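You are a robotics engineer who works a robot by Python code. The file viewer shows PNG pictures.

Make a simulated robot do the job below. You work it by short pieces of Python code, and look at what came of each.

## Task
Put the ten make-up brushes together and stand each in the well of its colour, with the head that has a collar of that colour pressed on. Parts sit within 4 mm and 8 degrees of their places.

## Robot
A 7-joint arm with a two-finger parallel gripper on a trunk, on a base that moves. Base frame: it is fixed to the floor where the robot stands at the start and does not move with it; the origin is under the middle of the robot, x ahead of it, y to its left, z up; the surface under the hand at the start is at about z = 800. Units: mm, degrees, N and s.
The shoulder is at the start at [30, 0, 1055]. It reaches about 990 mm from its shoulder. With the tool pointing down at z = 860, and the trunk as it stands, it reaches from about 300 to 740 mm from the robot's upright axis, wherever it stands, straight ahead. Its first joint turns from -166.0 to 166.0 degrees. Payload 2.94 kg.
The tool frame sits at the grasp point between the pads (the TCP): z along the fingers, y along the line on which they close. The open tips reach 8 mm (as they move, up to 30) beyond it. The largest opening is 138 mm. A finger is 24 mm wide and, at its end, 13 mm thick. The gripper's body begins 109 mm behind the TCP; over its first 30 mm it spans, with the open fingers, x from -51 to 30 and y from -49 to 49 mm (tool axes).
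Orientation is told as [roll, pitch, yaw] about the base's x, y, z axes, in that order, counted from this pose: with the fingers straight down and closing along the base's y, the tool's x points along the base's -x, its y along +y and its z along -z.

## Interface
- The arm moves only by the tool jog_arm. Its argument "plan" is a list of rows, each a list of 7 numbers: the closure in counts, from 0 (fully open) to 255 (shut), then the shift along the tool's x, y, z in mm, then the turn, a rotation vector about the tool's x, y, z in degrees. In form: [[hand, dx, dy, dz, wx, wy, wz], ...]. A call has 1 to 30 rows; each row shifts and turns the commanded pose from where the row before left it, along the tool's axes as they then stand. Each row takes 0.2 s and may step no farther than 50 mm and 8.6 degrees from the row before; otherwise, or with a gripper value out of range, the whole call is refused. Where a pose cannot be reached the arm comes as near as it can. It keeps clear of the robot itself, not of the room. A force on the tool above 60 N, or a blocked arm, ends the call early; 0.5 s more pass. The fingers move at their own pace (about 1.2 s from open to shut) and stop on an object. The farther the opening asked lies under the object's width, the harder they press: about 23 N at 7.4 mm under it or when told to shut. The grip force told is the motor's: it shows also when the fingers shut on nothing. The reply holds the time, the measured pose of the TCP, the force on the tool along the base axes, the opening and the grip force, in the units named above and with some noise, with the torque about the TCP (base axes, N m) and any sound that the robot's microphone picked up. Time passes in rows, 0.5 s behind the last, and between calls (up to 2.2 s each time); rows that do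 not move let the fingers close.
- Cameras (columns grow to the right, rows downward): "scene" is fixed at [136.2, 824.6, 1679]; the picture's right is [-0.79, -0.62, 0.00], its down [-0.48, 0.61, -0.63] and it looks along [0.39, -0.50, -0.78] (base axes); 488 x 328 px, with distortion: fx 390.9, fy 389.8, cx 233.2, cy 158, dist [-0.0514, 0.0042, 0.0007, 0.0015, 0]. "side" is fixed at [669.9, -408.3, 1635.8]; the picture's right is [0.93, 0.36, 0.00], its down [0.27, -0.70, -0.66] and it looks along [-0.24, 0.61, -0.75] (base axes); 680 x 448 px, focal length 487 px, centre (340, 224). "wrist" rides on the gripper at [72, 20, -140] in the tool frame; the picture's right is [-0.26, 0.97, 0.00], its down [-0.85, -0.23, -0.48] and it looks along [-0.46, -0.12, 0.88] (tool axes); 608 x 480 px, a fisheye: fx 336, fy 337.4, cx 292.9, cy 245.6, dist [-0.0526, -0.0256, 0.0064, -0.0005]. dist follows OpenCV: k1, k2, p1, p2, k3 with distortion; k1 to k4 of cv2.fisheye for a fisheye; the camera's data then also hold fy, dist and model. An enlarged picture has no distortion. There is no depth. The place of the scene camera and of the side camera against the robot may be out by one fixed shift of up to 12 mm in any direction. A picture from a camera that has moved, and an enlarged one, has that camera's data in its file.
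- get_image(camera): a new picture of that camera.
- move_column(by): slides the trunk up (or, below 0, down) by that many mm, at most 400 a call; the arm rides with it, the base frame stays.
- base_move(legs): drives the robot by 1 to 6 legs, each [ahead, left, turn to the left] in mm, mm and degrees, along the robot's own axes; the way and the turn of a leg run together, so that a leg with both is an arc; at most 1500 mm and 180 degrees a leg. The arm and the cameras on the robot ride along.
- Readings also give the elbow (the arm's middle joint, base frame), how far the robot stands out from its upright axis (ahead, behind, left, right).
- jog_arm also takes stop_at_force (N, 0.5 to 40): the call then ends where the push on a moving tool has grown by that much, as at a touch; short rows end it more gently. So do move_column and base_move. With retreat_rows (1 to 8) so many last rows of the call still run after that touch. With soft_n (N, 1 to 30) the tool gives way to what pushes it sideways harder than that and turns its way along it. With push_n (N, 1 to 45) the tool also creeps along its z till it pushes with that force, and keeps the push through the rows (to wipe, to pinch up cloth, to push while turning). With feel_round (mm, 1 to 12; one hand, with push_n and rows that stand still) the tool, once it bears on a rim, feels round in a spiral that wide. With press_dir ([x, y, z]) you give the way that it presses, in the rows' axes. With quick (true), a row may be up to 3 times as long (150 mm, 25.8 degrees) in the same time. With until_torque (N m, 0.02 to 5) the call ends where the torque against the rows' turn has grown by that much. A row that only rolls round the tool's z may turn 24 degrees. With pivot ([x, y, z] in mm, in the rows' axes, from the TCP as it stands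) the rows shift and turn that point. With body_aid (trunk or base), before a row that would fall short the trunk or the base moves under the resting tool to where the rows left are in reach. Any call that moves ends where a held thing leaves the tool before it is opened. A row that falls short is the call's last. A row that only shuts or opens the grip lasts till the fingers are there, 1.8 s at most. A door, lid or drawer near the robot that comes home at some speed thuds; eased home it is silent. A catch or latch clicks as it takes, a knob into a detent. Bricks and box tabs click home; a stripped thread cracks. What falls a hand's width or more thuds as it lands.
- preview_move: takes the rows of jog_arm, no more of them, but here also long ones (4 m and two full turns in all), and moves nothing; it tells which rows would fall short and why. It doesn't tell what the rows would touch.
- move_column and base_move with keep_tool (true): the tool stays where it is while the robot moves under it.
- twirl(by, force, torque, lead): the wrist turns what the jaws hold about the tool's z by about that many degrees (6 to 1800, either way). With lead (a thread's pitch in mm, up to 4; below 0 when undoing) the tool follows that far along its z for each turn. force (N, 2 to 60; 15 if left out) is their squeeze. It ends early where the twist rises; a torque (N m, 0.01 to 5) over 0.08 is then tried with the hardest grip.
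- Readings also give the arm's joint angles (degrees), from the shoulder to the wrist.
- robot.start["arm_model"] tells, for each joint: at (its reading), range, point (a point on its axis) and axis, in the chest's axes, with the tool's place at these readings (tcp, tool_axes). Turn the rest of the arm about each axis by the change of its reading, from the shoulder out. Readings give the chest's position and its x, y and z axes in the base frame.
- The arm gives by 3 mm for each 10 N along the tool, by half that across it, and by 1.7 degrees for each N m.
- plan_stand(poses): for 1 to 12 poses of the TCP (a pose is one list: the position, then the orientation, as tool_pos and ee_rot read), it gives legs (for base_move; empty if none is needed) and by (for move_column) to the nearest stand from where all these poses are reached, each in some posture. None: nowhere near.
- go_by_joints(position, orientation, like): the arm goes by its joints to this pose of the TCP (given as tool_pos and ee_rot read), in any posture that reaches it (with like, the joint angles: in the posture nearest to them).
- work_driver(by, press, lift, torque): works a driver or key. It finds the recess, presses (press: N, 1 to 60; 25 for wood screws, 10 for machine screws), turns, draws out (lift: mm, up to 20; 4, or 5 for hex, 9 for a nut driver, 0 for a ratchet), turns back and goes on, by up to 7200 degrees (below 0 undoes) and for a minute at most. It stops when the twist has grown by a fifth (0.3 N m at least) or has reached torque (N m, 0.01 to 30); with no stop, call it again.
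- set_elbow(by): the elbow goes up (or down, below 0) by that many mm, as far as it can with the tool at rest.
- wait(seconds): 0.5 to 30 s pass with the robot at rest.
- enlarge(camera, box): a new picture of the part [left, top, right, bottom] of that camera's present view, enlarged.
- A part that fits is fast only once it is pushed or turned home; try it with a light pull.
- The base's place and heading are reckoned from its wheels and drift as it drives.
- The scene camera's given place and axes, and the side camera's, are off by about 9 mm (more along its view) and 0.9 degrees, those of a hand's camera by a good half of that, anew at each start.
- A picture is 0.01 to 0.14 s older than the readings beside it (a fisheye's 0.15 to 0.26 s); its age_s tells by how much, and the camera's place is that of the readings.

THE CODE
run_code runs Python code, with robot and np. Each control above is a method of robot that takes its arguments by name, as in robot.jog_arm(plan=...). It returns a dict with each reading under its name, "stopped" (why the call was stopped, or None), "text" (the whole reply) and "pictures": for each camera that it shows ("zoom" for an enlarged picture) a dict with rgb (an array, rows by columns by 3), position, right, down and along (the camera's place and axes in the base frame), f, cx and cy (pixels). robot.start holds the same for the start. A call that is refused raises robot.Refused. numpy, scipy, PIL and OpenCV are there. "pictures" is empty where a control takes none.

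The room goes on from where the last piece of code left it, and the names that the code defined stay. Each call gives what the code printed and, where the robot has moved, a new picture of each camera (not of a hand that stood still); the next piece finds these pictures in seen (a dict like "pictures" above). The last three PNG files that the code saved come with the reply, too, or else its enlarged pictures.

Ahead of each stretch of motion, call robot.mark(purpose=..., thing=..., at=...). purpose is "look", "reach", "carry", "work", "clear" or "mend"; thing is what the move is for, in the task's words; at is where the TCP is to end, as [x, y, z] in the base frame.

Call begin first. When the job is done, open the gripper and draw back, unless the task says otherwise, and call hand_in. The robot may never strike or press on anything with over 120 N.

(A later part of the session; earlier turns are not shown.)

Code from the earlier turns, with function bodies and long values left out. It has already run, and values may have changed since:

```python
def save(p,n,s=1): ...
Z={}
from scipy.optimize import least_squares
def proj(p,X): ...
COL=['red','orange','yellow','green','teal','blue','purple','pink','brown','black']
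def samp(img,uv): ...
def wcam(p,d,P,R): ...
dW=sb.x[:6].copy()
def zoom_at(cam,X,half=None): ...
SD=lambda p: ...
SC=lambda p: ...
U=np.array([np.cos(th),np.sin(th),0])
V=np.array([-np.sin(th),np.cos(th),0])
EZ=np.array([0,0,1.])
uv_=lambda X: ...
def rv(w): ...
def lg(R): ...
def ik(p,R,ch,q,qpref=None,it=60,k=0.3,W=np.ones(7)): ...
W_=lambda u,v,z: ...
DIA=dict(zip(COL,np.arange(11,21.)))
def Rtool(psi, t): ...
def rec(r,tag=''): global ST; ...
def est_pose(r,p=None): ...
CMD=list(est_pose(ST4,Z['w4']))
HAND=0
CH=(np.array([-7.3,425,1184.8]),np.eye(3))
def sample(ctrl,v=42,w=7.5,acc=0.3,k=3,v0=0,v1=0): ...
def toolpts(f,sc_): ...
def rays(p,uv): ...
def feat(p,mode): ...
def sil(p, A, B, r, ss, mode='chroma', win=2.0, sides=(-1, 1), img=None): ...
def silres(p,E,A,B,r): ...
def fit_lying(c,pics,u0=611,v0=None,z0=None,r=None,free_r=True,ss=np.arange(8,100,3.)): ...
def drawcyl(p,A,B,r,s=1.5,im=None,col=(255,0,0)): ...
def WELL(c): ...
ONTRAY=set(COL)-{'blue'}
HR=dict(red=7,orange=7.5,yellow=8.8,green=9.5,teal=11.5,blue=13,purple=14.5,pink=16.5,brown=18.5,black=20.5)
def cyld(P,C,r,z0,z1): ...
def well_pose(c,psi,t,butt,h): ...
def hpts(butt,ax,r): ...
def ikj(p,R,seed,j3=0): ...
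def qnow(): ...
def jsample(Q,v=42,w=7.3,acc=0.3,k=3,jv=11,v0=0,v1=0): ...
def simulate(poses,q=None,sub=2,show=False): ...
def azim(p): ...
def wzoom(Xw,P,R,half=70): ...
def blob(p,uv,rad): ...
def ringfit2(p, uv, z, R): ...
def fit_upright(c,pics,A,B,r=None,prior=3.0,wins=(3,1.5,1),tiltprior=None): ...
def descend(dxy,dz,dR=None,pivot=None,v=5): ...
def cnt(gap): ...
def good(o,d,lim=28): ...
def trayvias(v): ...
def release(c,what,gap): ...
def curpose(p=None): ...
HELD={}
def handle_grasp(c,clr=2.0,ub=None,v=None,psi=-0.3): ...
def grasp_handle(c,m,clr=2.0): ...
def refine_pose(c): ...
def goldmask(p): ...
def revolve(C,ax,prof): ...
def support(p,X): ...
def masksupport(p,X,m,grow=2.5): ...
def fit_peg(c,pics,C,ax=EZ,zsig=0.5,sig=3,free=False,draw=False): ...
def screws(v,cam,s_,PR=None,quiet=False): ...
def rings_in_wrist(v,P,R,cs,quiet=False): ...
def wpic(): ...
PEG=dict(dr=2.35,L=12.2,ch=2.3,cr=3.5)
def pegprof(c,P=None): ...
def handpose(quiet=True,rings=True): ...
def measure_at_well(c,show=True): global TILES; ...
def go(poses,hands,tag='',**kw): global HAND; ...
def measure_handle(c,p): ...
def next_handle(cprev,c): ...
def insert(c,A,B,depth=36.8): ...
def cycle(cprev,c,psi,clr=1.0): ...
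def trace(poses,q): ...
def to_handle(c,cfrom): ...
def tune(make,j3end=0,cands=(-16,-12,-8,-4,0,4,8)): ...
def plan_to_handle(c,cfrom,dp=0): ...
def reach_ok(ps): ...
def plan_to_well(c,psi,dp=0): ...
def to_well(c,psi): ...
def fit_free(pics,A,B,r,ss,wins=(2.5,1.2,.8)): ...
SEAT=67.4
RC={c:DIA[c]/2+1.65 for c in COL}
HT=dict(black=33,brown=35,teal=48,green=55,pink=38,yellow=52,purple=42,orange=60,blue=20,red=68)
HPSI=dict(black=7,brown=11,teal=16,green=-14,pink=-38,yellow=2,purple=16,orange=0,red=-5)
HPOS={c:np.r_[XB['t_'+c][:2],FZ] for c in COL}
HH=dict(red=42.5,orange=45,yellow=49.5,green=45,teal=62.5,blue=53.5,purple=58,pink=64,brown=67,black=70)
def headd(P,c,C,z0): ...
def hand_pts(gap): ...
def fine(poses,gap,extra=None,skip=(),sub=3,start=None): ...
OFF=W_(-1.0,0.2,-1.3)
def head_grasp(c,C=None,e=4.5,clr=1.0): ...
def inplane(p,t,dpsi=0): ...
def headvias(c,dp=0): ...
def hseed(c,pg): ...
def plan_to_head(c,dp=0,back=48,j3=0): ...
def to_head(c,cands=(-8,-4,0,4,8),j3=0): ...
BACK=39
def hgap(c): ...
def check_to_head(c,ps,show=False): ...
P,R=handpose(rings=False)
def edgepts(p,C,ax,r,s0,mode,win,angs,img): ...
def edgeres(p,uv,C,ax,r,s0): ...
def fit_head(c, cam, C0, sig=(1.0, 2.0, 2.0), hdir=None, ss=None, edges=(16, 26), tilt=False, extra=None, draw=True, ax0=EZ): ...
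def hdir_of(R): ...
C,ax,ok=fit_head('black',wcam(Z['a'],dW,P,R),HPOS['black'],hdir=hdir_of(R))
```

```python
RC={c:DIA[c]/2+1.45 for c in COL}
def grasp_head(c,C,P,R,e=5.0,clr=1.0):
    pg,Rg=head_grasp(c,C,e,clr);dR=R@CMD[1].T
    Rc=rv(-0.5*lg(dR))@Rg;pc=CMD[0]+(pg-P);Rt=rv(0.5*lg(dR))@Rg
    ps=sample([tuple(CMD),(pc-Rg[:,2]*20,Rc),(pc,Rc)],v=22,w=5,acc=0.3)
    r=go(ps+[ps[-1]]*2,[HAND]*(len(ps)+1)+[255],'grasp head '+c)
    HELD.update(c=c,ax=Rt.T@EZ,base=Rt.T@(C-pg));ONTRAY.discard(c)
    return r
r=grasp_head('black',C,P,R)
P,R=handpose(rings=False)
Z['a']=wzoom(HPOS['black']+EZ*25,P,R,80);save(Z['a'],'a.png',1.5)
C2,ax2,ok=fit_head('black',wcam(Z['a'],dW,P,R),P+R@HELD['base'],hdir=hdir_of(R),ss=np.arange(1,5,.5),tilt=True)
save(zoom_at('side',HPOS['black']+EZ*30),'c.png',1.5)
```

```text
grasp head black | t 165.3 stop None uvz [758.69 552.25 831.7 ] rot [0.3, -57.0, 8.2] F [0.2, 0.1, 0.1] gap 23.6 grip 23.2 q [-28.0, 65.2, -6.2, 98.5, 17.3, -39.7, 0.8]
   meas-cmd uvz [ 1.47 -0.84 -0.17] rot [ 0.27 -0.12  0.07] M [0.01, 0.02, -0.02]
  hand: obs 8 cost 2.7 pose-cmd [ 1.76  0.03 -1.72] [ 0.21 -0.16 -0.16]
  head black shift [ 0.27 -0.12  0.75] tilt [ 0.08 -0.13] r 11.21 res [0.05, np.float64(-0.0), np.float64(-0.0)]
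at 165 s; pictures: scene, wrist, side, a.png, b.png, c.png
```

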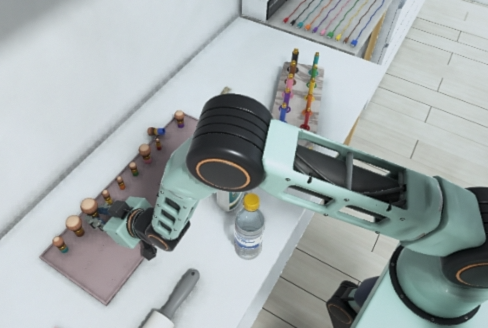

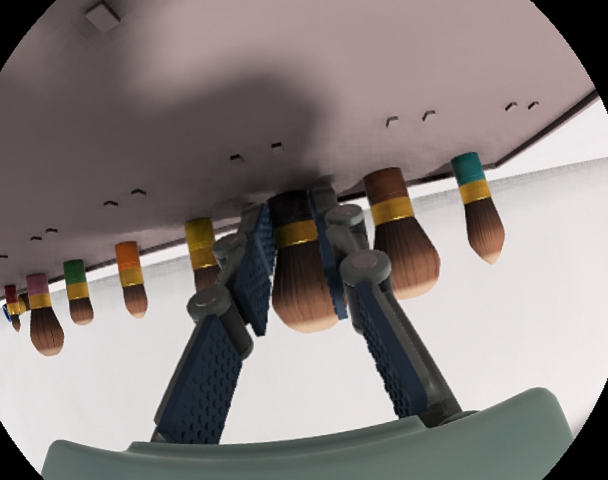

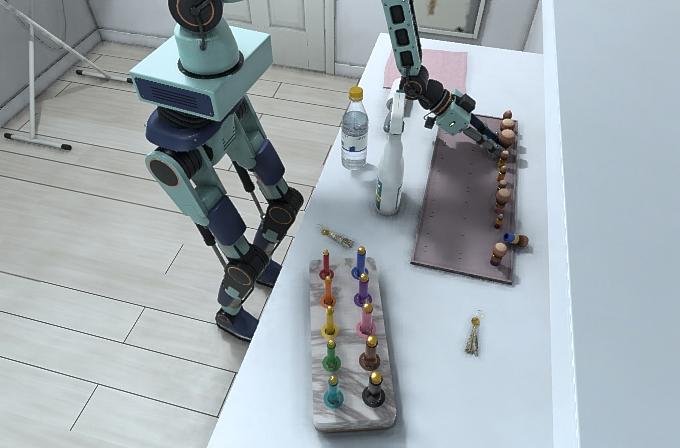

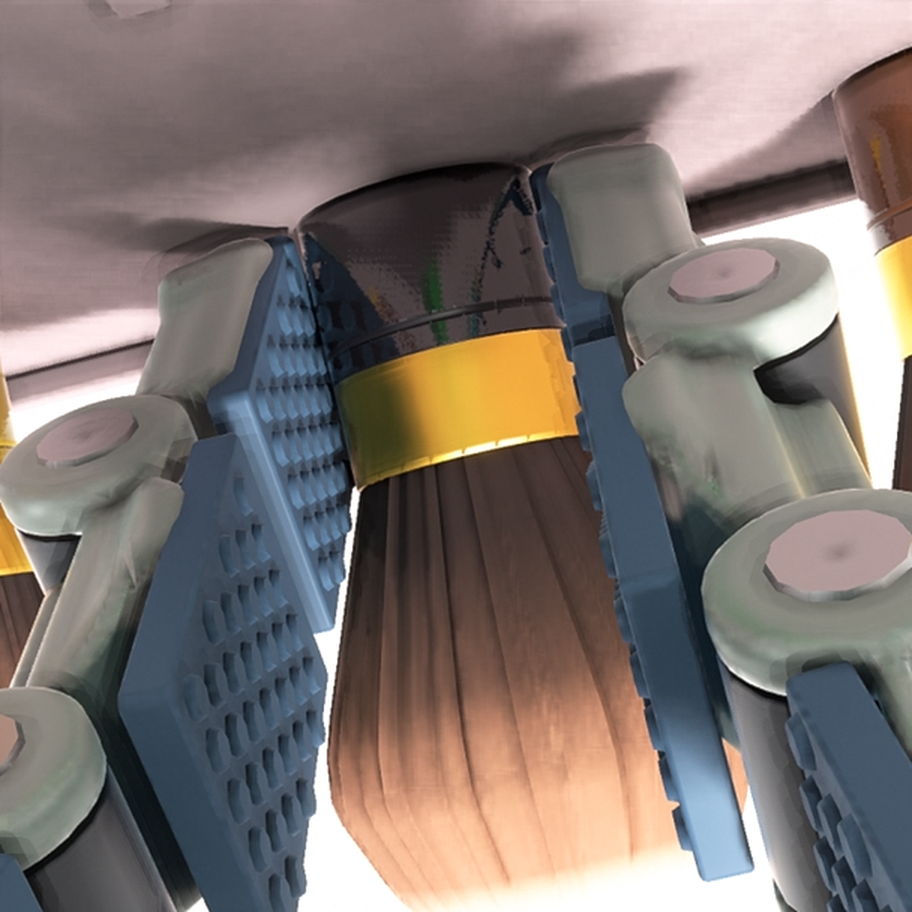

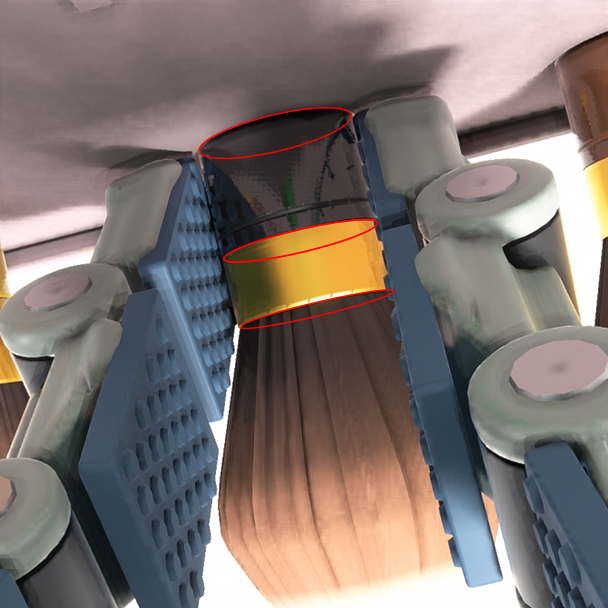

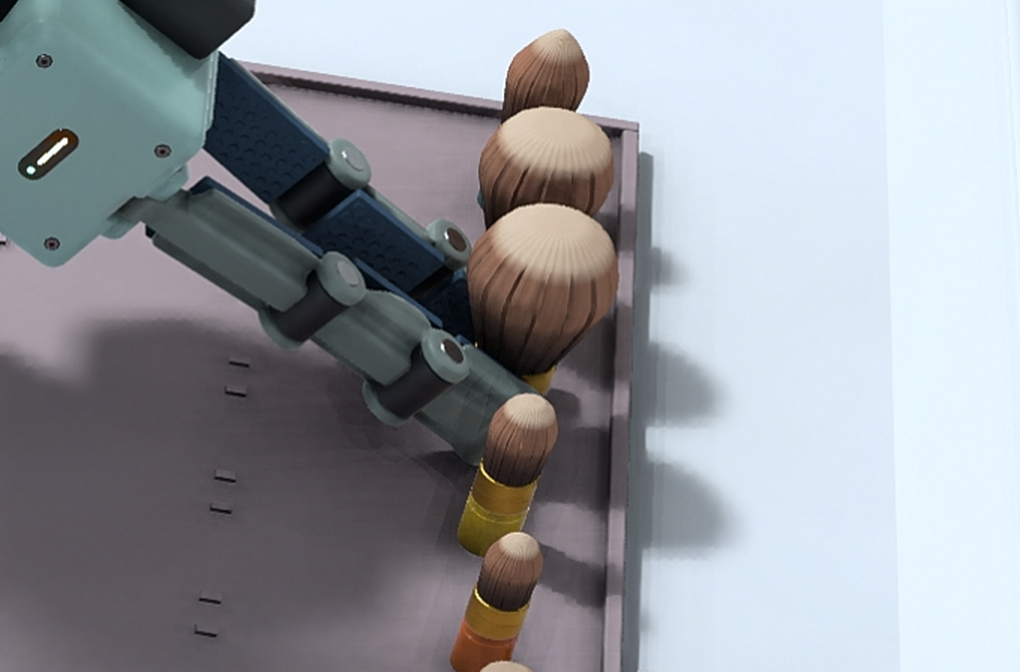

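```python
def pegprof(c,P=None):
    P=P or PEG;r=DIA[c]/2+0.15-P['dr'];return [(0,r),(P['L']-2.2,r),(P['L']-0.3,r-min(3.0,0.48*r)),(P['L'],0.3)]
PEGS={}
def find_peg(c,draw=True,zsig=0.5):
    C0=WELL(c)+EZ*SEAT;pics=[SD(zoom_at('side',C0+EZ*5)),SC(zoom_at('scene',C0+EZ*5))]
    C,_,res=fit_peg(c,pics,C0,zsig=zsig,draw=draw);print('  peg',c,uv_(C-WELL(c)),res);return C,res
TILES=[]
for c in COL: PEGS[c]=find_peg(c)[0]
save(np.vstack([np.hstack(TILES[i:i+2]) for i in range(0,10,2)]),'a.png',0.9)
```

```text
peg red [ 0.15 -1.03 68.26] [0.12, 0.16]
  peg orange [ 0.69  0.07 68.34] [0.12, 1.35]
  peg yellow [ 0.98  0.02 65.39] [0.2, 0.31]
  peg green [ 0.29 -0.46 67.79] [0.25, 0.12]
  peg teal [-0.36  0.09 67.96] [0.25, 0.1]
  peg blue [ 0.5  -0.17 67.9 ] [0.09, 0.12]
  peg purple [-0.5   0.03 68.08] [0.11, 0.14]
  peg pink [-0.62  0.3  68.33] [0.17, 0.24]
  peg brown [ 0.04  0.09 67.3 ] [0.11, 0.17]
  peg black [-0.32  0.08 67.36] [0.18, 0.17]
at 165 s; pictures: a.png
```

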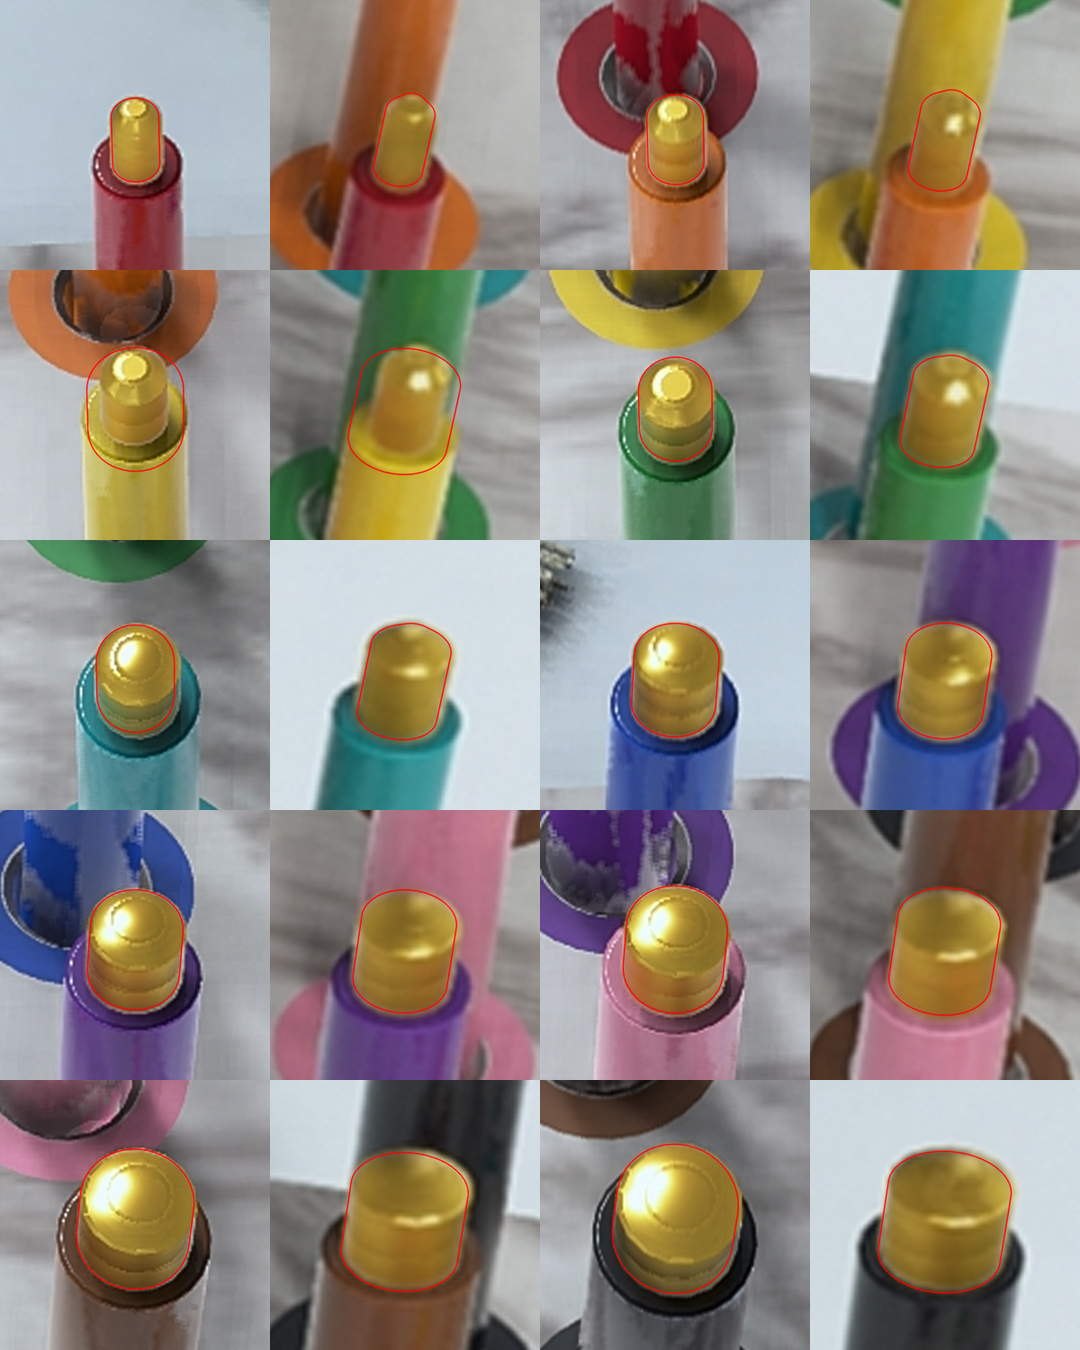

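```python
SEAT=67.8;PEGS['yellow']=WELL('yellow')+W_(0.9,0,SEAT)
for c in COL: PEGS[c][2]=WELL(c)[2]+SEAT
GAPZ=20.
def headpts(c):
    ax=HELD['ax'];e1=np.cross(ax,[0,1,0]);e2=np.array([0,1.,0]);zw=26+(HH[c]-26)*.58
    return np.array([HELD['base']+ax*s+r*(np.cos(a)*e1+np.sin(a)*e2) for s,r in((0,RC[c]),(26,RC[c]),(zw,HR[c]),(HH[c],HR[c]*.5)) for a in np.arange(8)*np.pi/4])
def held_tilt(): return np.degrees(np.arcsin(-HELD['ax'][2]))
def plan_head_to_well(c,psi,dp=0,j3=0,vias=None):
    t=held_tilt();Rw=Rtool(psi,t);pre=PEGS[c]+EZ*GAPZ-Rw@HELD['base']-OFF;qa=qnow();p0,R0_=CMD;Wf=WELL(c);t0=np.degrees(np.arctan2(-R0_[2,2],R0_[:,2]@U/np.cos(np.radians(np.degrees(np.arctan2(R0_[:,1]@-U,R0_[:,1]@V))))))
    psi0=np.degrees(np.arctan2(R0_[:,1]@-U,R0_[:,1]@V))
    qe=ikj(pre,Rw,[52,55,0,90,-55,-30,35] if t<44 else [50,50,0,85,40,25,-60],j3)
    Q=[qa,ikj(p0+EZ*60,R0_,qa,qa[2]),ikj(p0+EZ*125,Rtool(psi0,min(t0+16,max(t0,70))),qa,qa[2]*.7)]+(headvias(c,dp)[::-1] if vias is None else vias)
    Q+=[inplane(Wf*[1,1,0]+EZ*1050+V*55+U*25,t-10 if t<44 else t+6,8+dp/2),ikj(pre+EZ*50,Rw,qe,j3),qe]
    return jsample(Q,v=47,w=8,jv=13)
def head_to_well(c,psi,cands=(-8,-4,0,4,8),j3=5,vias=None,show=False):
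    ps=tune(lambda dp:plan_head_to_well(c,psi,dp,j3,vias),j3end=j3,cands=cands);o=simulate(ps,show=show);d=fine(ps,2*RC[c]+.8,headpts(c))
    assert o[0]>28 and o[1]<.5 and abs(o[2][:,2]).max()<30 and len(ps)<=30 and min(v for k,v in d.items() if k not in('tray','table','rim'))>4.5 and reach_ok(ps),'path'
    robot.mark(purpose='carry',thing=c+' head',at=(ps[-1][0]-EZ*GAPZ).round().tolist())
    return go(ps,255,'carry head '+c)
HELD['base']=R.T@(C2-P)*0.5+HELD['base']*0.5
head_to_well('black',-25,show=True)
P,R=handpose(rings=False)
Z['a']=wzoom(PEGS['black']+EZ*22,P,R,70);save(Z['a'],'a.png',1.2)
Z['b']=zoom_at('side',PEGS['black']+EZ*35);Z['c']=zoom_at('scene',PEGS['black']+EZ*35);save(Z['b'],'b.png',1.5);save(Z['c'],'c.png',2)
```

```text
tuned -8 rows 28
    [758. 553. 842.] [-28.  64.  -6.  99.  18. -39.   0.]
    [760. 551. 865.] [-29.  60.  -7. 101.  18. -36.  -1.]
    [764. 546. 897.] [-30.  55.  -9. 101.  21. -26.  -3.]
    [767. 545. 922.] [-29.  51. -11.  98.  22. -14.  -5.]
    [770. 544. 942.] [-27.  48. -10.  94.  20.  -1.  -6.]
    [774. 529. 960.] [-23.  47.  -9.  89.  19.  12.  -7.]
    [780. 488. 976.] [-20.  47. -11.  83.  18.  22.  -7.]
    [785. 443. 986.] [-18.  47. -13.  80.  18.  28.  -7.]
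    [788. 398. 994.] [-15.  48. -15.  77.  17.  31.  -6.]
    [ 789.  353. 1001.] [-12.  48. -16.  76.  18.  33.  -7.]
    [ 789.  307. 1005.] [ -7.  48. -15.  76.  19.  31.  -9.]
    [ 785.  262. 1009.] [ -2.  46. -12.  79.  22.  27. -13.]
    [ 777.  217. 1014.] [  5.  44.  -8.  83.  25.  19. -17.]
    [ 764.  173. 1018.] [  9.  43.  -6.  88.  27.  11. -20.]
    [ 747.  131. 1022.] [ 13.  42.  -4.  91.  28.   5. -21.]
    [ 726.   90. 1025.] [ 16.  41.  -4.  94.  28.  -1. -21.]
    [ 705.   49. 1028.] [ 19.  40.  -3.  96.  27.  -6. -22.]
    [ 683.    9. 1032.] [ 23.  41.  -2.  98.  25. -12. -22.]
    [ 662.  -31. 1037.] [ 30.  41.   2.  99.  21. -17. -21.]
    [ 644.  -71. 1044.] [ 38.  43.   7.  99.  12. -22. -18.]
    [ 634.  -97. 1047.] [ 47.  44.  14.  98.   2. -24. -14.]
    [ 628. -114. 1047.] [ 55.  47.  20.  96.  -9. -24. -11.]
    [ 620. -126. 1042.] [ 62.  50.  26.  94. -19. -21.  -8.]
    [ 609. -137. 1033.] [ 69.  53.  33.  92. -29. -17.  -6.]
    [ 594. -149. 1016.] [ 76.  58.  41.  89. -39. -10.  -6.]
    [ 577. -160.  990.] [ 81.  64.  46.  86. -46.  -4.  -7.]
    [ 570. -164.  969.] [ 82.  67.  47.  85. -47.  -3.  -8.]
    [ 570. -165.  959.] [ 82.  67.  47.  85. -48.  -4.  -9.]
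  sim {'spray': 66, 'water': 59, 'wall': 114, 'shelf': 48} err 0.0 end [ 82.  67.  47.  85. -48.  -4.  -9.] j3 -16.0 47.0
  fine {'table': 7.7, 'tray': 3.1, 'rim': 21.9, 'h_yellow': 13.7, 'h_brown': 8.5, 'w_black': 8.2}
Traceback (most recent call last):
  File "code71", line 22, in <module>
    head_to_well('black',-25,show=True)
    ~~~~~~~~~~~~^^^^^^^^^^^^^^^^^^^^^^^
  File "code71", line 18, in head_to_well
    assert o[0]>28 and o[1]<.5 and abs(o[2][:,2]).max()<30 and len(ps)<=30 and min(v for k,v in d.items() if k not in('tray','table','rim'))>4.5 and reach_ok(ps),'path'
           ^^^^^^^^^^^^^^^^^^^^^^^^^^^^^^^^^^^^^^^^^^^^^^^^^^^^^^^^^^^^^^^^^^^^^^^^^^^^^^^^^^^^^^^^^^^^^^^^^^^^^^^^^^^^^^^^^^^^^^^^^^^^^^^^^^^^^^^^^^^^^^^^^^^^^^
AssertionError: path
at 165 s; pictures: none, as the robot has not moved
```

```python
def plan_head_to_well(c,psi,dp=0,j3=0,vias=None):
    t=held_tilt();Rw=Rtool(psi,t);pre=PEGS[c]+EZ*GAPZ-Rw@HELD['base']-OFF;qa=qnow();p0,R0_=CMD;Wf=WELL(c)
    psi0=np.degrees(np.arctan2(R0_[:,1]@-U,R0_[:,1]@V));h=np.cos(np.radians(psi0))*U+np.sin(np.radians(psi0))*V;t0=np.degrees(np.arctan2(-R0_[2,2],R0_[:,2]@h))
    qe=ik(pre,Rw,CH,inplane(pre,t))[0]
    Q=[qa,ikj(p0+EZ*60,R0_,qa,qa[2]),ik(p0+EZ*125,Rtool(psi0+dp/2,min(t0+16,max(t0,70))),CH,qa)[0]]+(headvias(c,dp)[::-1] if vias is None else vias)
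    Q+=[inplane(Wf*[1,1,0]+EZ*1030+V*45+U*5,t+2,2),ik(pre+EZ*45,Rw,CH,qe)[0],qe]
    return jsample(Q,v=47,w=8,jv=13)
head_to_well('black',azim(WELL('black'))+4,cands=(-8,-4,0,4,8,12),show=True)
P,R=handpose(rings=False)
Z['a']=wzoom(PEGS['black']+EZ*22,P,R,70);save(Z['a'],'a.png',1.2)
Z['b']=zoom_at('side',PEGS['black']+EZ*35);Z['c']=zoom_at('scene',PEGS['black']+EZ*35);save(Z['b'],'b.png',1.5);save(Z['c'],'c.png',2)
```

```text
tuned 8 rows 24
    [758. 553. 842.] [-28.  64.  -6.  99.  18. -39.   0.]
    [760. 554. 866.] [-28.  60.  -7. 101.  17. -36.  -0.]
    [764. 555. 899.] [-27.  54.  -7. 101.  16. -26.  -2.]
    [768. 551. 925.] [-26.  50.  -7.  98.  15. -13.  -3.]
    [771. 538. 945.] [-23.  47.  -6.  94.  12.  -0.  -4.]
    [777. 509. 964.] [-18.  46.  -5.  88.  11.  13.  -6.]
    [782. 466. 980.] [-14.  46.  -5.  83.  10.  23.  -9.]
    [787. 420. 990.] [-10.  47.  -5.  79.  10.  29. -10.]
    [789. 375. 998.] [ -6.  47.  -5.  76.  10.  31. -11.]
    [ 788.  328. 1002.] [ -3.  47.  -6.  76.  11.  32. -11.]
    [ 785.  282. 1005.] [ -1.  47.  -8.  76.  11.  31. -11.]
    [ 778.  236. 1008.] [  1.  47. -10.  77.  11.  28. -11.]
    [ 769.  191. 1011.] [  3.  46. -11.  79.  11.  24. -11.]
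    [ 756.  146. 1015.] [  5.  45. -12.  83.  11.  18. -11.]
    [ 739.  103. 1021.] [ 10.  43. -10.  87.  12.  11. -14.]
    [ 715.   63. 1026.] [ 21.  41.  -1.  92.  12.   3. -19.]
    [ 688.   26. 1028.] [ 36.  41.  11.  96.  10.  -4. -22.]
    [ 663.  -14. 1028.] [ 45.  42.  18.  97.   8.  -7. -22.]
    [ 640.  -54. 1027.] [ 49.  43.  19.  97.   7. -10. -22.]
    [ 617.  -94. 1024.] [ 52.  45.  19.  96.   7. -12. -21.]
    [ 592. -132. 1015.] [ 55.  47.  19.  94.   5. -15. -21.]
    [ 577. -155.  992.] [ 58.  51.  20.  93.   3. -18. -21.]
    [ 574. -159.  969.] [ 59.  54.  20.  92.   2. -20. -21.]
    [ 573. -159.  959.] [ 59.  55.  20.  92.   1. -21. -21.]
  sim {'spray': 75, 'water': 59, 'wall': 119, 'shelf': 50} err 0.0 end [ 59.  55.  20.  92.   1. -21. -21.] j3 -12.0 20.0
  fine {'table': 7.8, 'tray': 3.2, 'rim': 21.9, 'h_yellow': 18.6, 'h_brown': 6.1, 'w_black': 8.2}
carry head black | t 170.6 stop None uvz [ 573.49 -160.34  958.3 ] rot [-0.1, -57.1, -36.7] F [-0.2, -0.2, 0.0] gap 23.6 grip 22.9 q [58.5, 55.2, 19.9, 92.0, 1.6, -21.4, -20.6]
   meas-cmd uvz [ 0.3  -1.12 -1.07] rot [-0.02  0.05 -0.17] M [-0.01, -0.03, -0.02]
  hand: obs 8 cost 0.9 pose-cmd [ 0.03 -0.7  -1.26] [-0.09 -0.01 -0.11]
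at 171 s; pictures: scene, wrist, side, a.png, b.png, c.png
```

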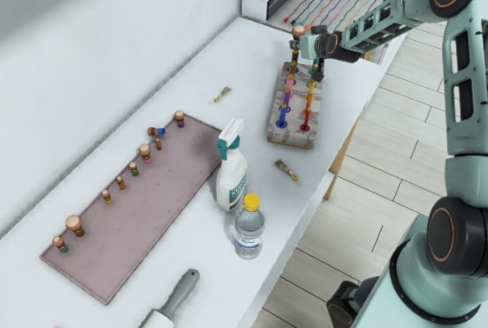

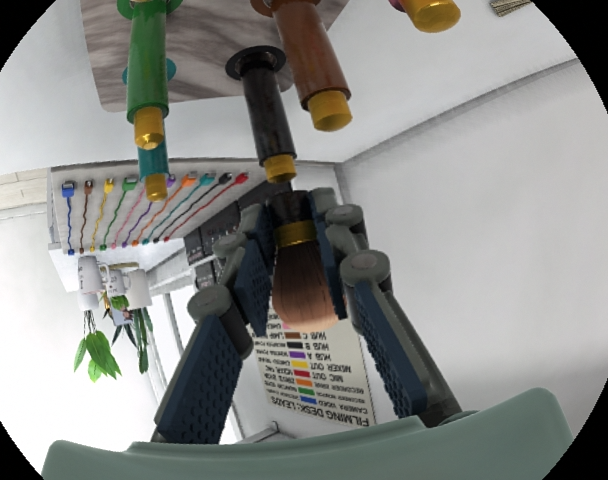

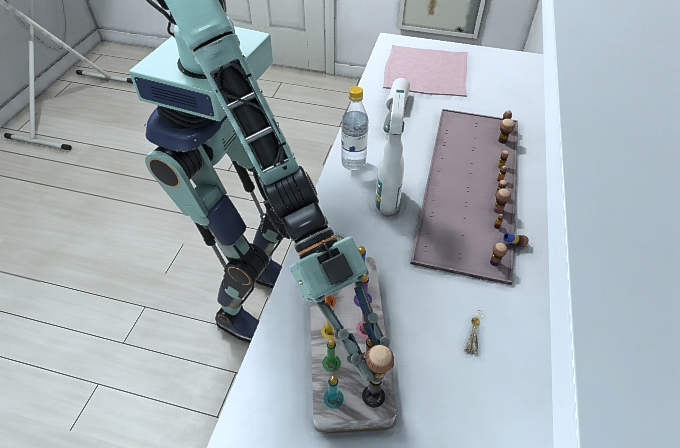

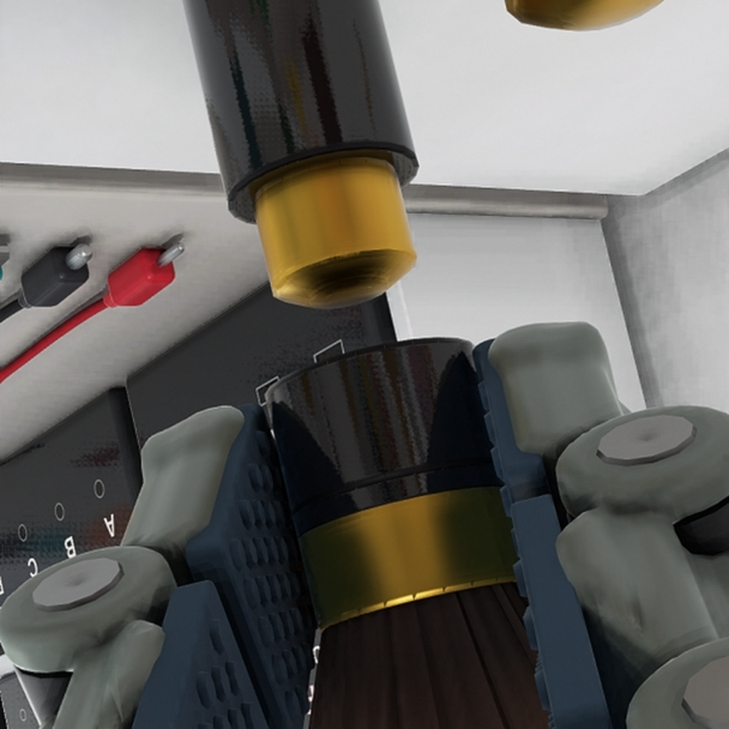

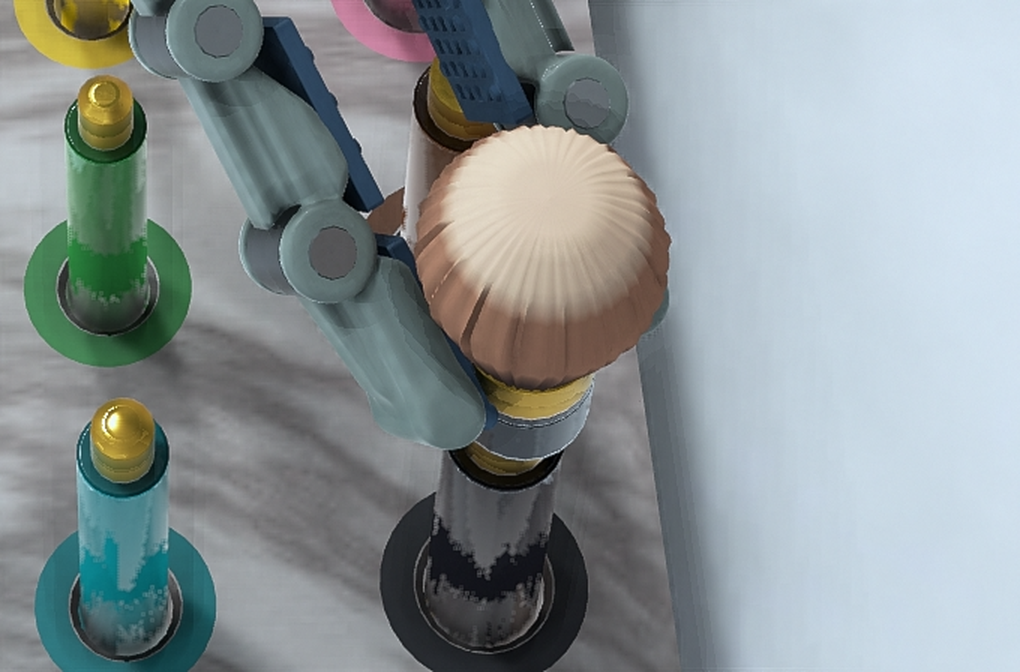

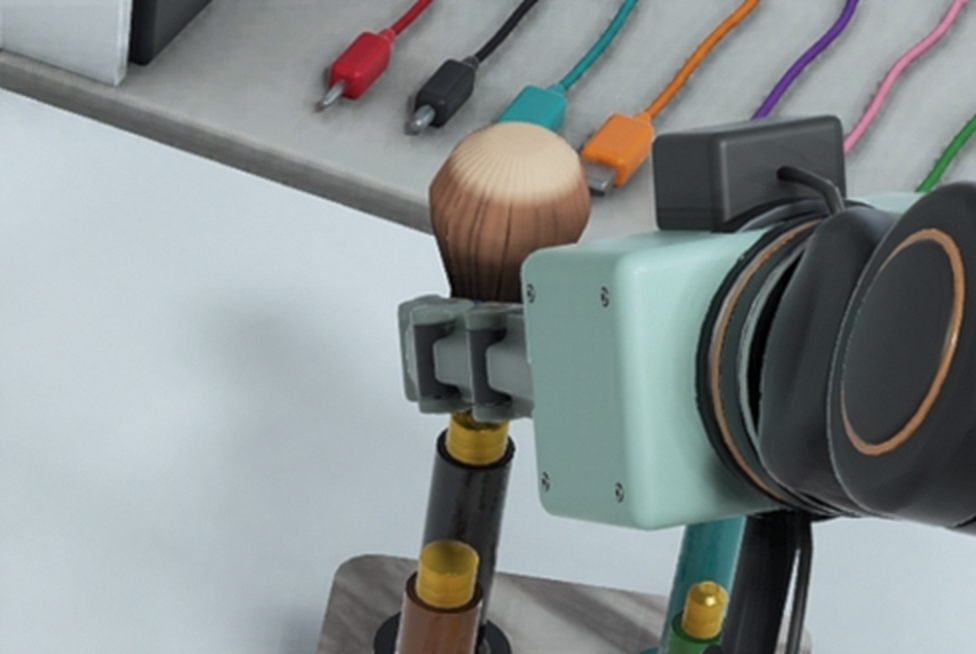

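```python
ZW=lambda c:26+(HH[c]-26)*0.6
def measure_on_peg(c,P,R,side=True):
    global TILES
    pw=wzoom(PEGS[c]+EZ*22,P,R,70);cam=wcam(pw,dW,P,R);h=hdir_of(R);Bm=np.array([h,np.cross(EZ,h),EZ])
    # peg as the wrist camera sees it: shifts the hand pose across the line of sight
    A=PEGS[c].copy();rp=DIA[c]/2-2.2;img=feat(cam,'lum');x=np.r_[0,0,DIA[c]/2+.25]
    for win in(3,1.2,.7):
        C=A+Bm[1]*x[0]+EZ*x[1];E=sil(cam,C-EZ*16,C,x[2],np.arange(2,15,1.),win=win,img=img);e0=edgepts(cam,C,EZ,rp,0,'chroma',min(win,2.5),(-40,-20,0,20,40),feat(cam,'chroma' if c!='yellow' else 'lum'))
        f=lambda y:(lambda C:np.r_[silres(cam,E,C-EZ*16,C,y[2]),edgeres(cam,e0,C,EZ,rp,0),y[:2]*.05,(y[2]-DIA[c]/2-.25)*1.5])(A+Bm[1]*y[0]+EZ*y[1])
        s=least_squares(f,x,loss='soft_l1',f_scale=.1);x=s.x
    print('  peg in wrist view: across',x[0].round(2),'height',x[1].round(2),'r',x[2].round(2),'res',np.median(abs(s.fun)).round(2))
    if np.median(abs(s.fun))<.15 and abs(x[:2]).max()<2.5: P=P-Bm[1]*x[0]-EZ*x[1]*.8;cam=wcam(pw,dW,P,R)
    C0=P+R@HELD['base'];ax0=R@HELD['ax']
    sp=SD(zoom_at('side',PEGS[c]+EZ*35));si=feat(sp,'lum');sc_=feat(sp,'chroma')
    C1,ax1,ok=fit_head(c,cam,C0,sig=(1,.5,2),hdir=h,ss=np.arange(1,4,.5),tilt=True,ax0=ax0,draw=False,edges=(0,16,26))
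    ex=None
    if side:
        Et=sil(sp,C1,C1+ax1*60,HR[c],ZW(c)+np.arange(-3,3.1,1),win=2.5,img=sc_)
        ea=[(s_,edgepts(sp,C1,ax1,RC[c],s_,'lum',3,(-10,0,10,20,30),si)) for s_ in(16,)]
        def lat(C,a):
            r=silres(sp,Et,C,C+a*60,0);return (np.median(r[Et[:,2]>0])-np.median(r[Et[:,2]<0]))/2
        ex=lambda C,a:np.r_[[lat(C,a)*1.5] if (Et[:,2]>0).any() and (Et[:,2]<0).any() else [],np.concatenate([edgeres(sp,e,C,a,RC[c],s_)*0.25 for s_,e in ea])]
        print('  side before',ex(C1,ax1))
        C1,ax1,ok=fit_head(c,cam,C0,sig=(1,.5,2),hdir=h,ss=np.arange(1,4,.5),tilt=True,ax0=ax0,draw=False,edges=(0,16,26),extra=ex);print('  side after',ex(C1,ax1))
    print('  collar-peg (along, across, up)',Bm@(C1-PEGS[c]),'model',Bm@(C0-PEGS[c]),'tilt',np.degrees(Bm@ax1)[:2])
    i1=drawcyl(cam,C1,C1+ax1*16,RC[c],1,drawcyl(cam,PEGS[c],PEGS[c]+EZ*10,rp,1,col=(0,255,0)))
    k=608/448;i2=drawcyl(sp,C1+ax1*ZW(c),C1+ax1*ZW(c)+ax1*.01,HR[c],k,drawcyl(sp,C1,C1+ax1*16,RC[c],k));save(np.hstack([i1,i2[:608]]),'a.png')
    return C1,ax1
C1,ax1=measure_on_peg('black',P,R)
```

```text
peg in wrist view: across -0.07 height -0.87 r 10.33 res 0.02
  head black shift [ 0.76 -0.25  0.26] tilt [-0.23  0.03] r 11.14 res [0.16, np.float64(0.04), np.float64(-0.0), np.float64(0.01)]
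  side before [-0.87 -0.52 -0.64 -0.67 -0.71 -0.63]
  head black shift [ 1.25 -0.34 -0.09] tilt [ 0.9  -0.58] r 11.13 res [0.09, np.float64(-0.01), np.float64(0.01), np.float64(0.01)]
  side after [ 0.01  0.02 -0.07 -0.06 -0.06  0.07]
  collar-peg (along, across, up) [ 2.65 -0.27 20.66] model [ 1.4   0.07 20.76] tilt [ 0.83 -0.41]
at 171 s; pictures: a.png
```

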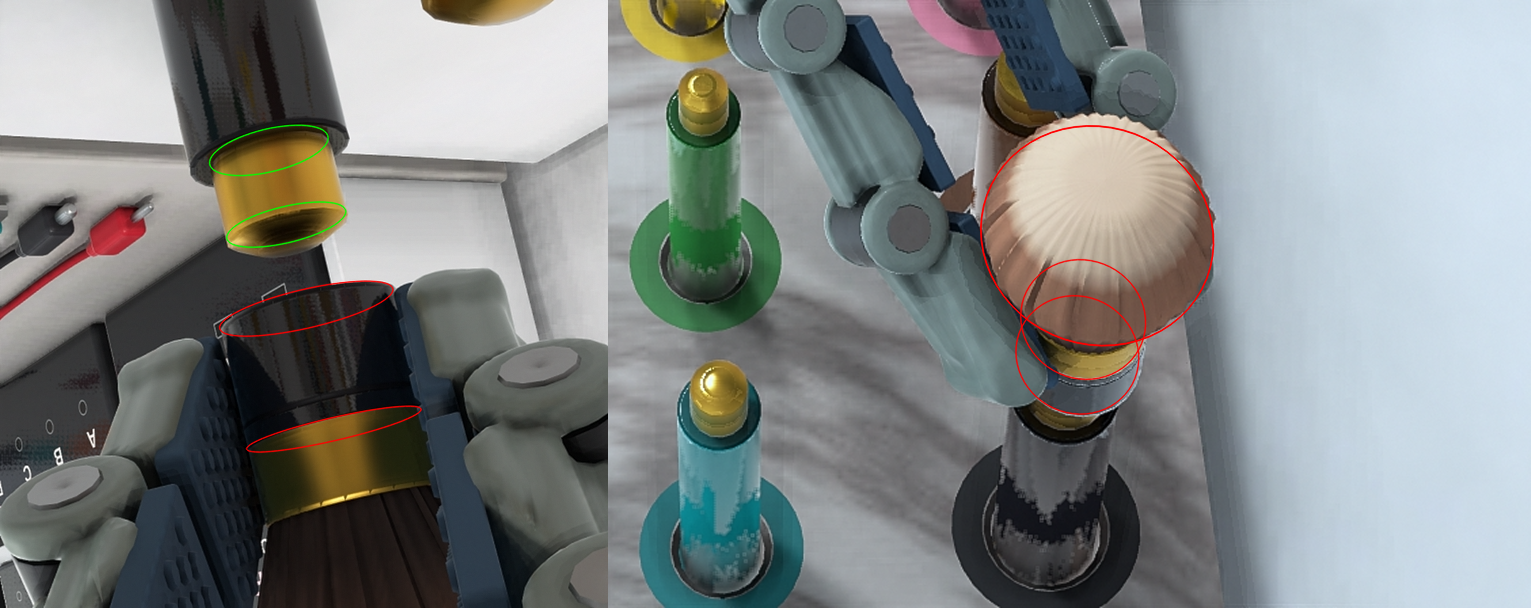

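```python
def press_path(d,h,over):
    p0,R0_=CMD;zs=[2.5,5.5]+list(np.linspace(5.5,h+over,int(np.ceil((h+over-5.5)/3))+1)[1:])
    return [(p0+d*min(1,(i+1)/2)-EZ*z,R0_) for i,z in enumerate(zs)]
h=hdir_of(R);d=-h*3.0+np.cross(EZ,h)*0.3
ps=press_path(d,20.7,3);fine(ps,23.6,skip=('black',))
zpre=CMD[0][2];ZSEAT=zpre-20.7
robot.mark(purpose='work',thing='black head',at=(ps[-1][0]+EZ*3).round().tolist())
r=go(ps,255,'press black',stop_at_force=10);print('left to seat',CMD[0][2]-ZSEAT)
Z['a']=wzoom(PEGS['black']+EZ*8,*curpose(),50);save(Z['a'],'a.png',1.2)
```

```text
fine {'w_brown': 10.5, 'w_teal': 18.7, 'w_orange': 19.6}
press black | t 173.2 stop stopped in row 9: the force on the tool changed by as much as was asked; the commanded pose now lies on the row's line, as far along as the tool got uvz [ 572.39 -158.69  942.3 ] rot [-0.2, -57.8, -36.6] F [0.0, -0.6, 2.4] gap 23.6 grip 22.9 q [58.9, 57.3, 20.2, 92.1, 0.1, -23.9, -20.2]
   meas-cmd uvz [ 1.15 -1.77  0.  ] rot [-0.54 -0.41 -0.15] M [-0.05, -0.01, -0.01]
left to seat 3.630247506496289
at 173 s; pictures: scene, wrist, side, a.png
```

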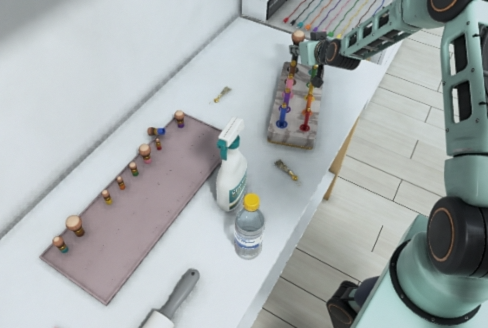

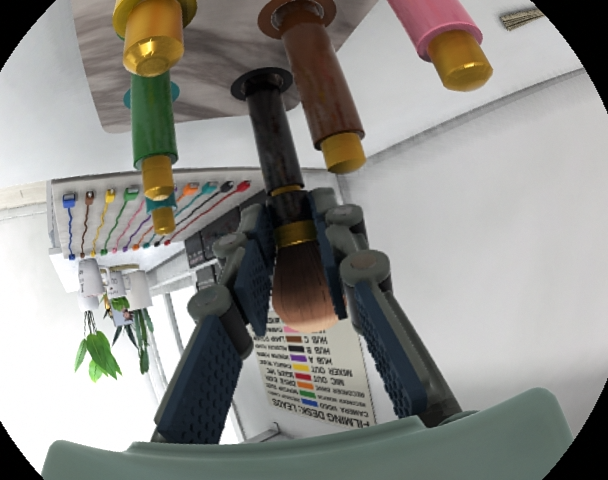

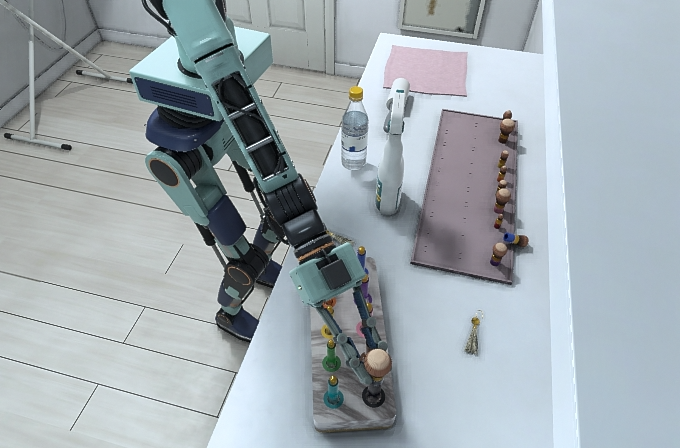

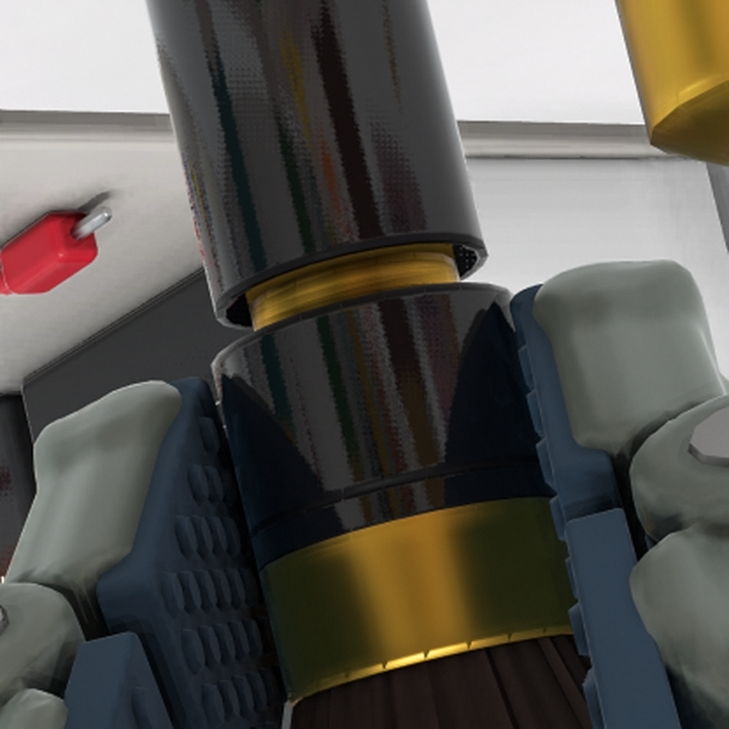

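```python
p0,R0_=CMD;ps=[(p0-EZ*z,R0_) for z in np.arange(1,7)*1.45]
r=go(ps,255,'press home black',stop_at_force=26);print('cmd rel seat',CMD[0][2]-ZSEAT)
Z['a']=wzoom(PEGS['black']+EZ*8,*est_pose(ST),50);save(Z['a'],'a.png',1.2)
```

```text
press home black | t 174.7 stop None uvz [ 572.29 -157.87  939.5 ] rot [0.1, -58.0, -36.8] F [0.0, 0.4, 8.4] gap 23.6 grip 23.0 q [58.9, 57.9, 20.2, 92.0, -0.2, -24.4, -20.1]
   meas-cmd uvz [ 1.05 -0.95  5.9 ] rot [-0.57 -0.67 -0.1 ] M [-0.15, -0.16, -0.06] heard: snap
cmd rel seat -5.069752493503756
at 175 s; pictures: scene, wrist, side, a.png
```

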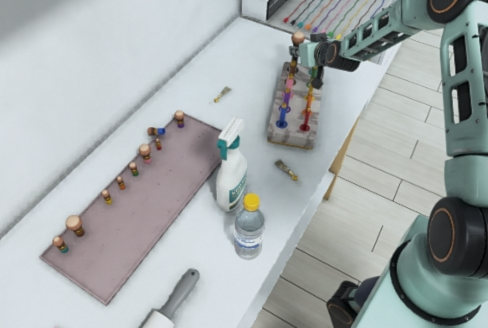

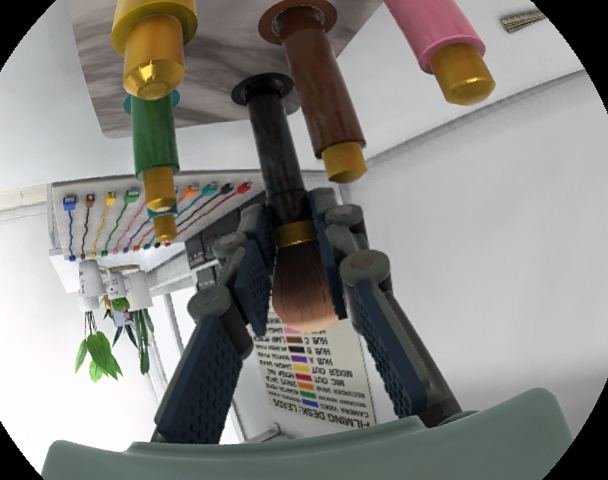

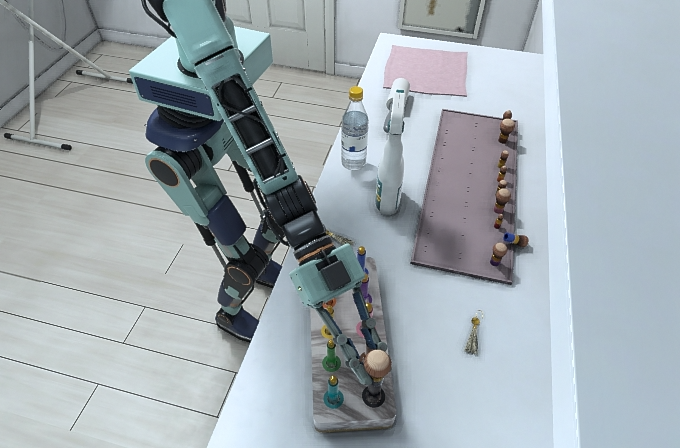

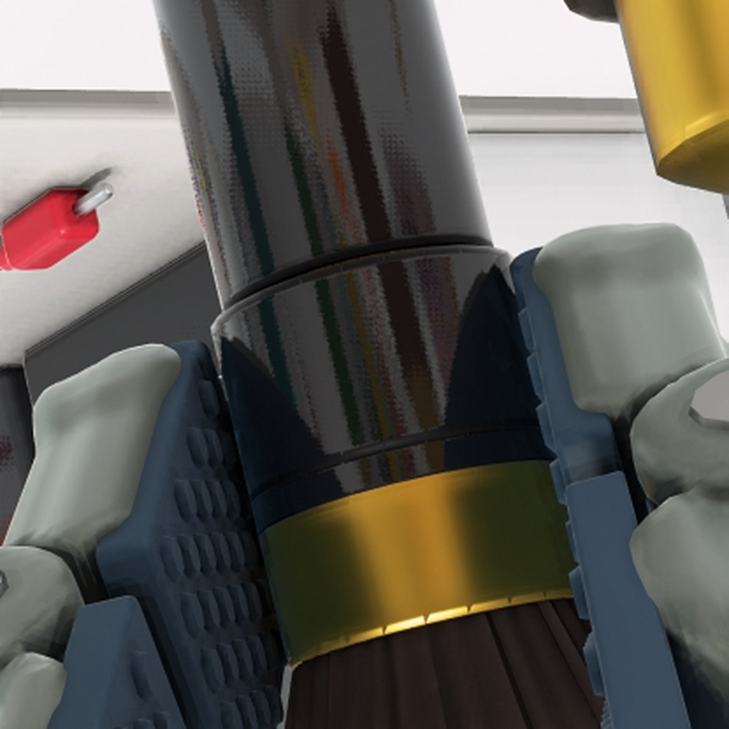

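```python
p0,R0_=CMD;ps=[(p0+EZ*z,R0_) for z in (3,7,10)]
r=go(ps,255,'pull black');print('cmd rel seat',CMD[0][2]-ZSEAT)
P,R=handpose(rings=False)
Z['a']=wzoom(PEGS['black']+EZ*8,P,R,50);save(Z['a'],'a.png',1.2)
def seat_check(c,P,R):
    pw=wzoom(PEGS[c]+EZ*12,P,R,60);cam=wcam(pw,dW,P,R);h=hdir_of(R)
    C1,ax1,ok=fit_head(c,cam,P+R@HELD['base'],sig=(.5,.5,3),hdir=h,ss=np.arange(1,4,.5),tilt=False,ax0=R@HELD['ax'],draw=False,edges=(16,26))
    uv=proj(cam,[C1-h*RC[c]*.75+EZ*z for z in np.arange(-6,3,.1)]);g=samp(goldmask(pw)[...,None].repeat(3,2).astype(float),uv)[:,0]
    print('  collar above its seat',round(C1[2]-PEGS[c][2],1),'gold visible mm',round(g.sum()*.1,1));return pw,C1[2]-PEGS[c][2],g.sum()*.1
pw,up,gold=seat_check('black',P,R)
```

```text
pull black | t 175.6 stop None uvz [ 571.44 -157.36  942.9 ] rot [0.3, -57.1, -36.9] F [-0.1, 0.4, 0.0] gap 23.6 grip 23.1 q [58.7, 56.9, 20.0, 92.2, 0.4, -23.1, -20.0]
   meas-cmd uvz [ 0.2  -0.44 -0.7 ] rot [ 0.13 -0.1  -0.03] M [0.04, 0.0, 0.01]
cmd rel seat 4.930247506496244
  hand: obs 8 cost 1.2 pose-cmd [-0.6  -0.24 -2.36] [ 0.05 -0.12 -0.08]
  head black shift [ 0.08 -0.19  0.27] tilt [-0.  0.] r 11.1 res [0.08, np.float64(0.01), np.float64(-0.01)]
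  collar above its seat 3.5 gold visible mm 0.0
at 176 s; pictures: scene, wrist, side, a.png
```

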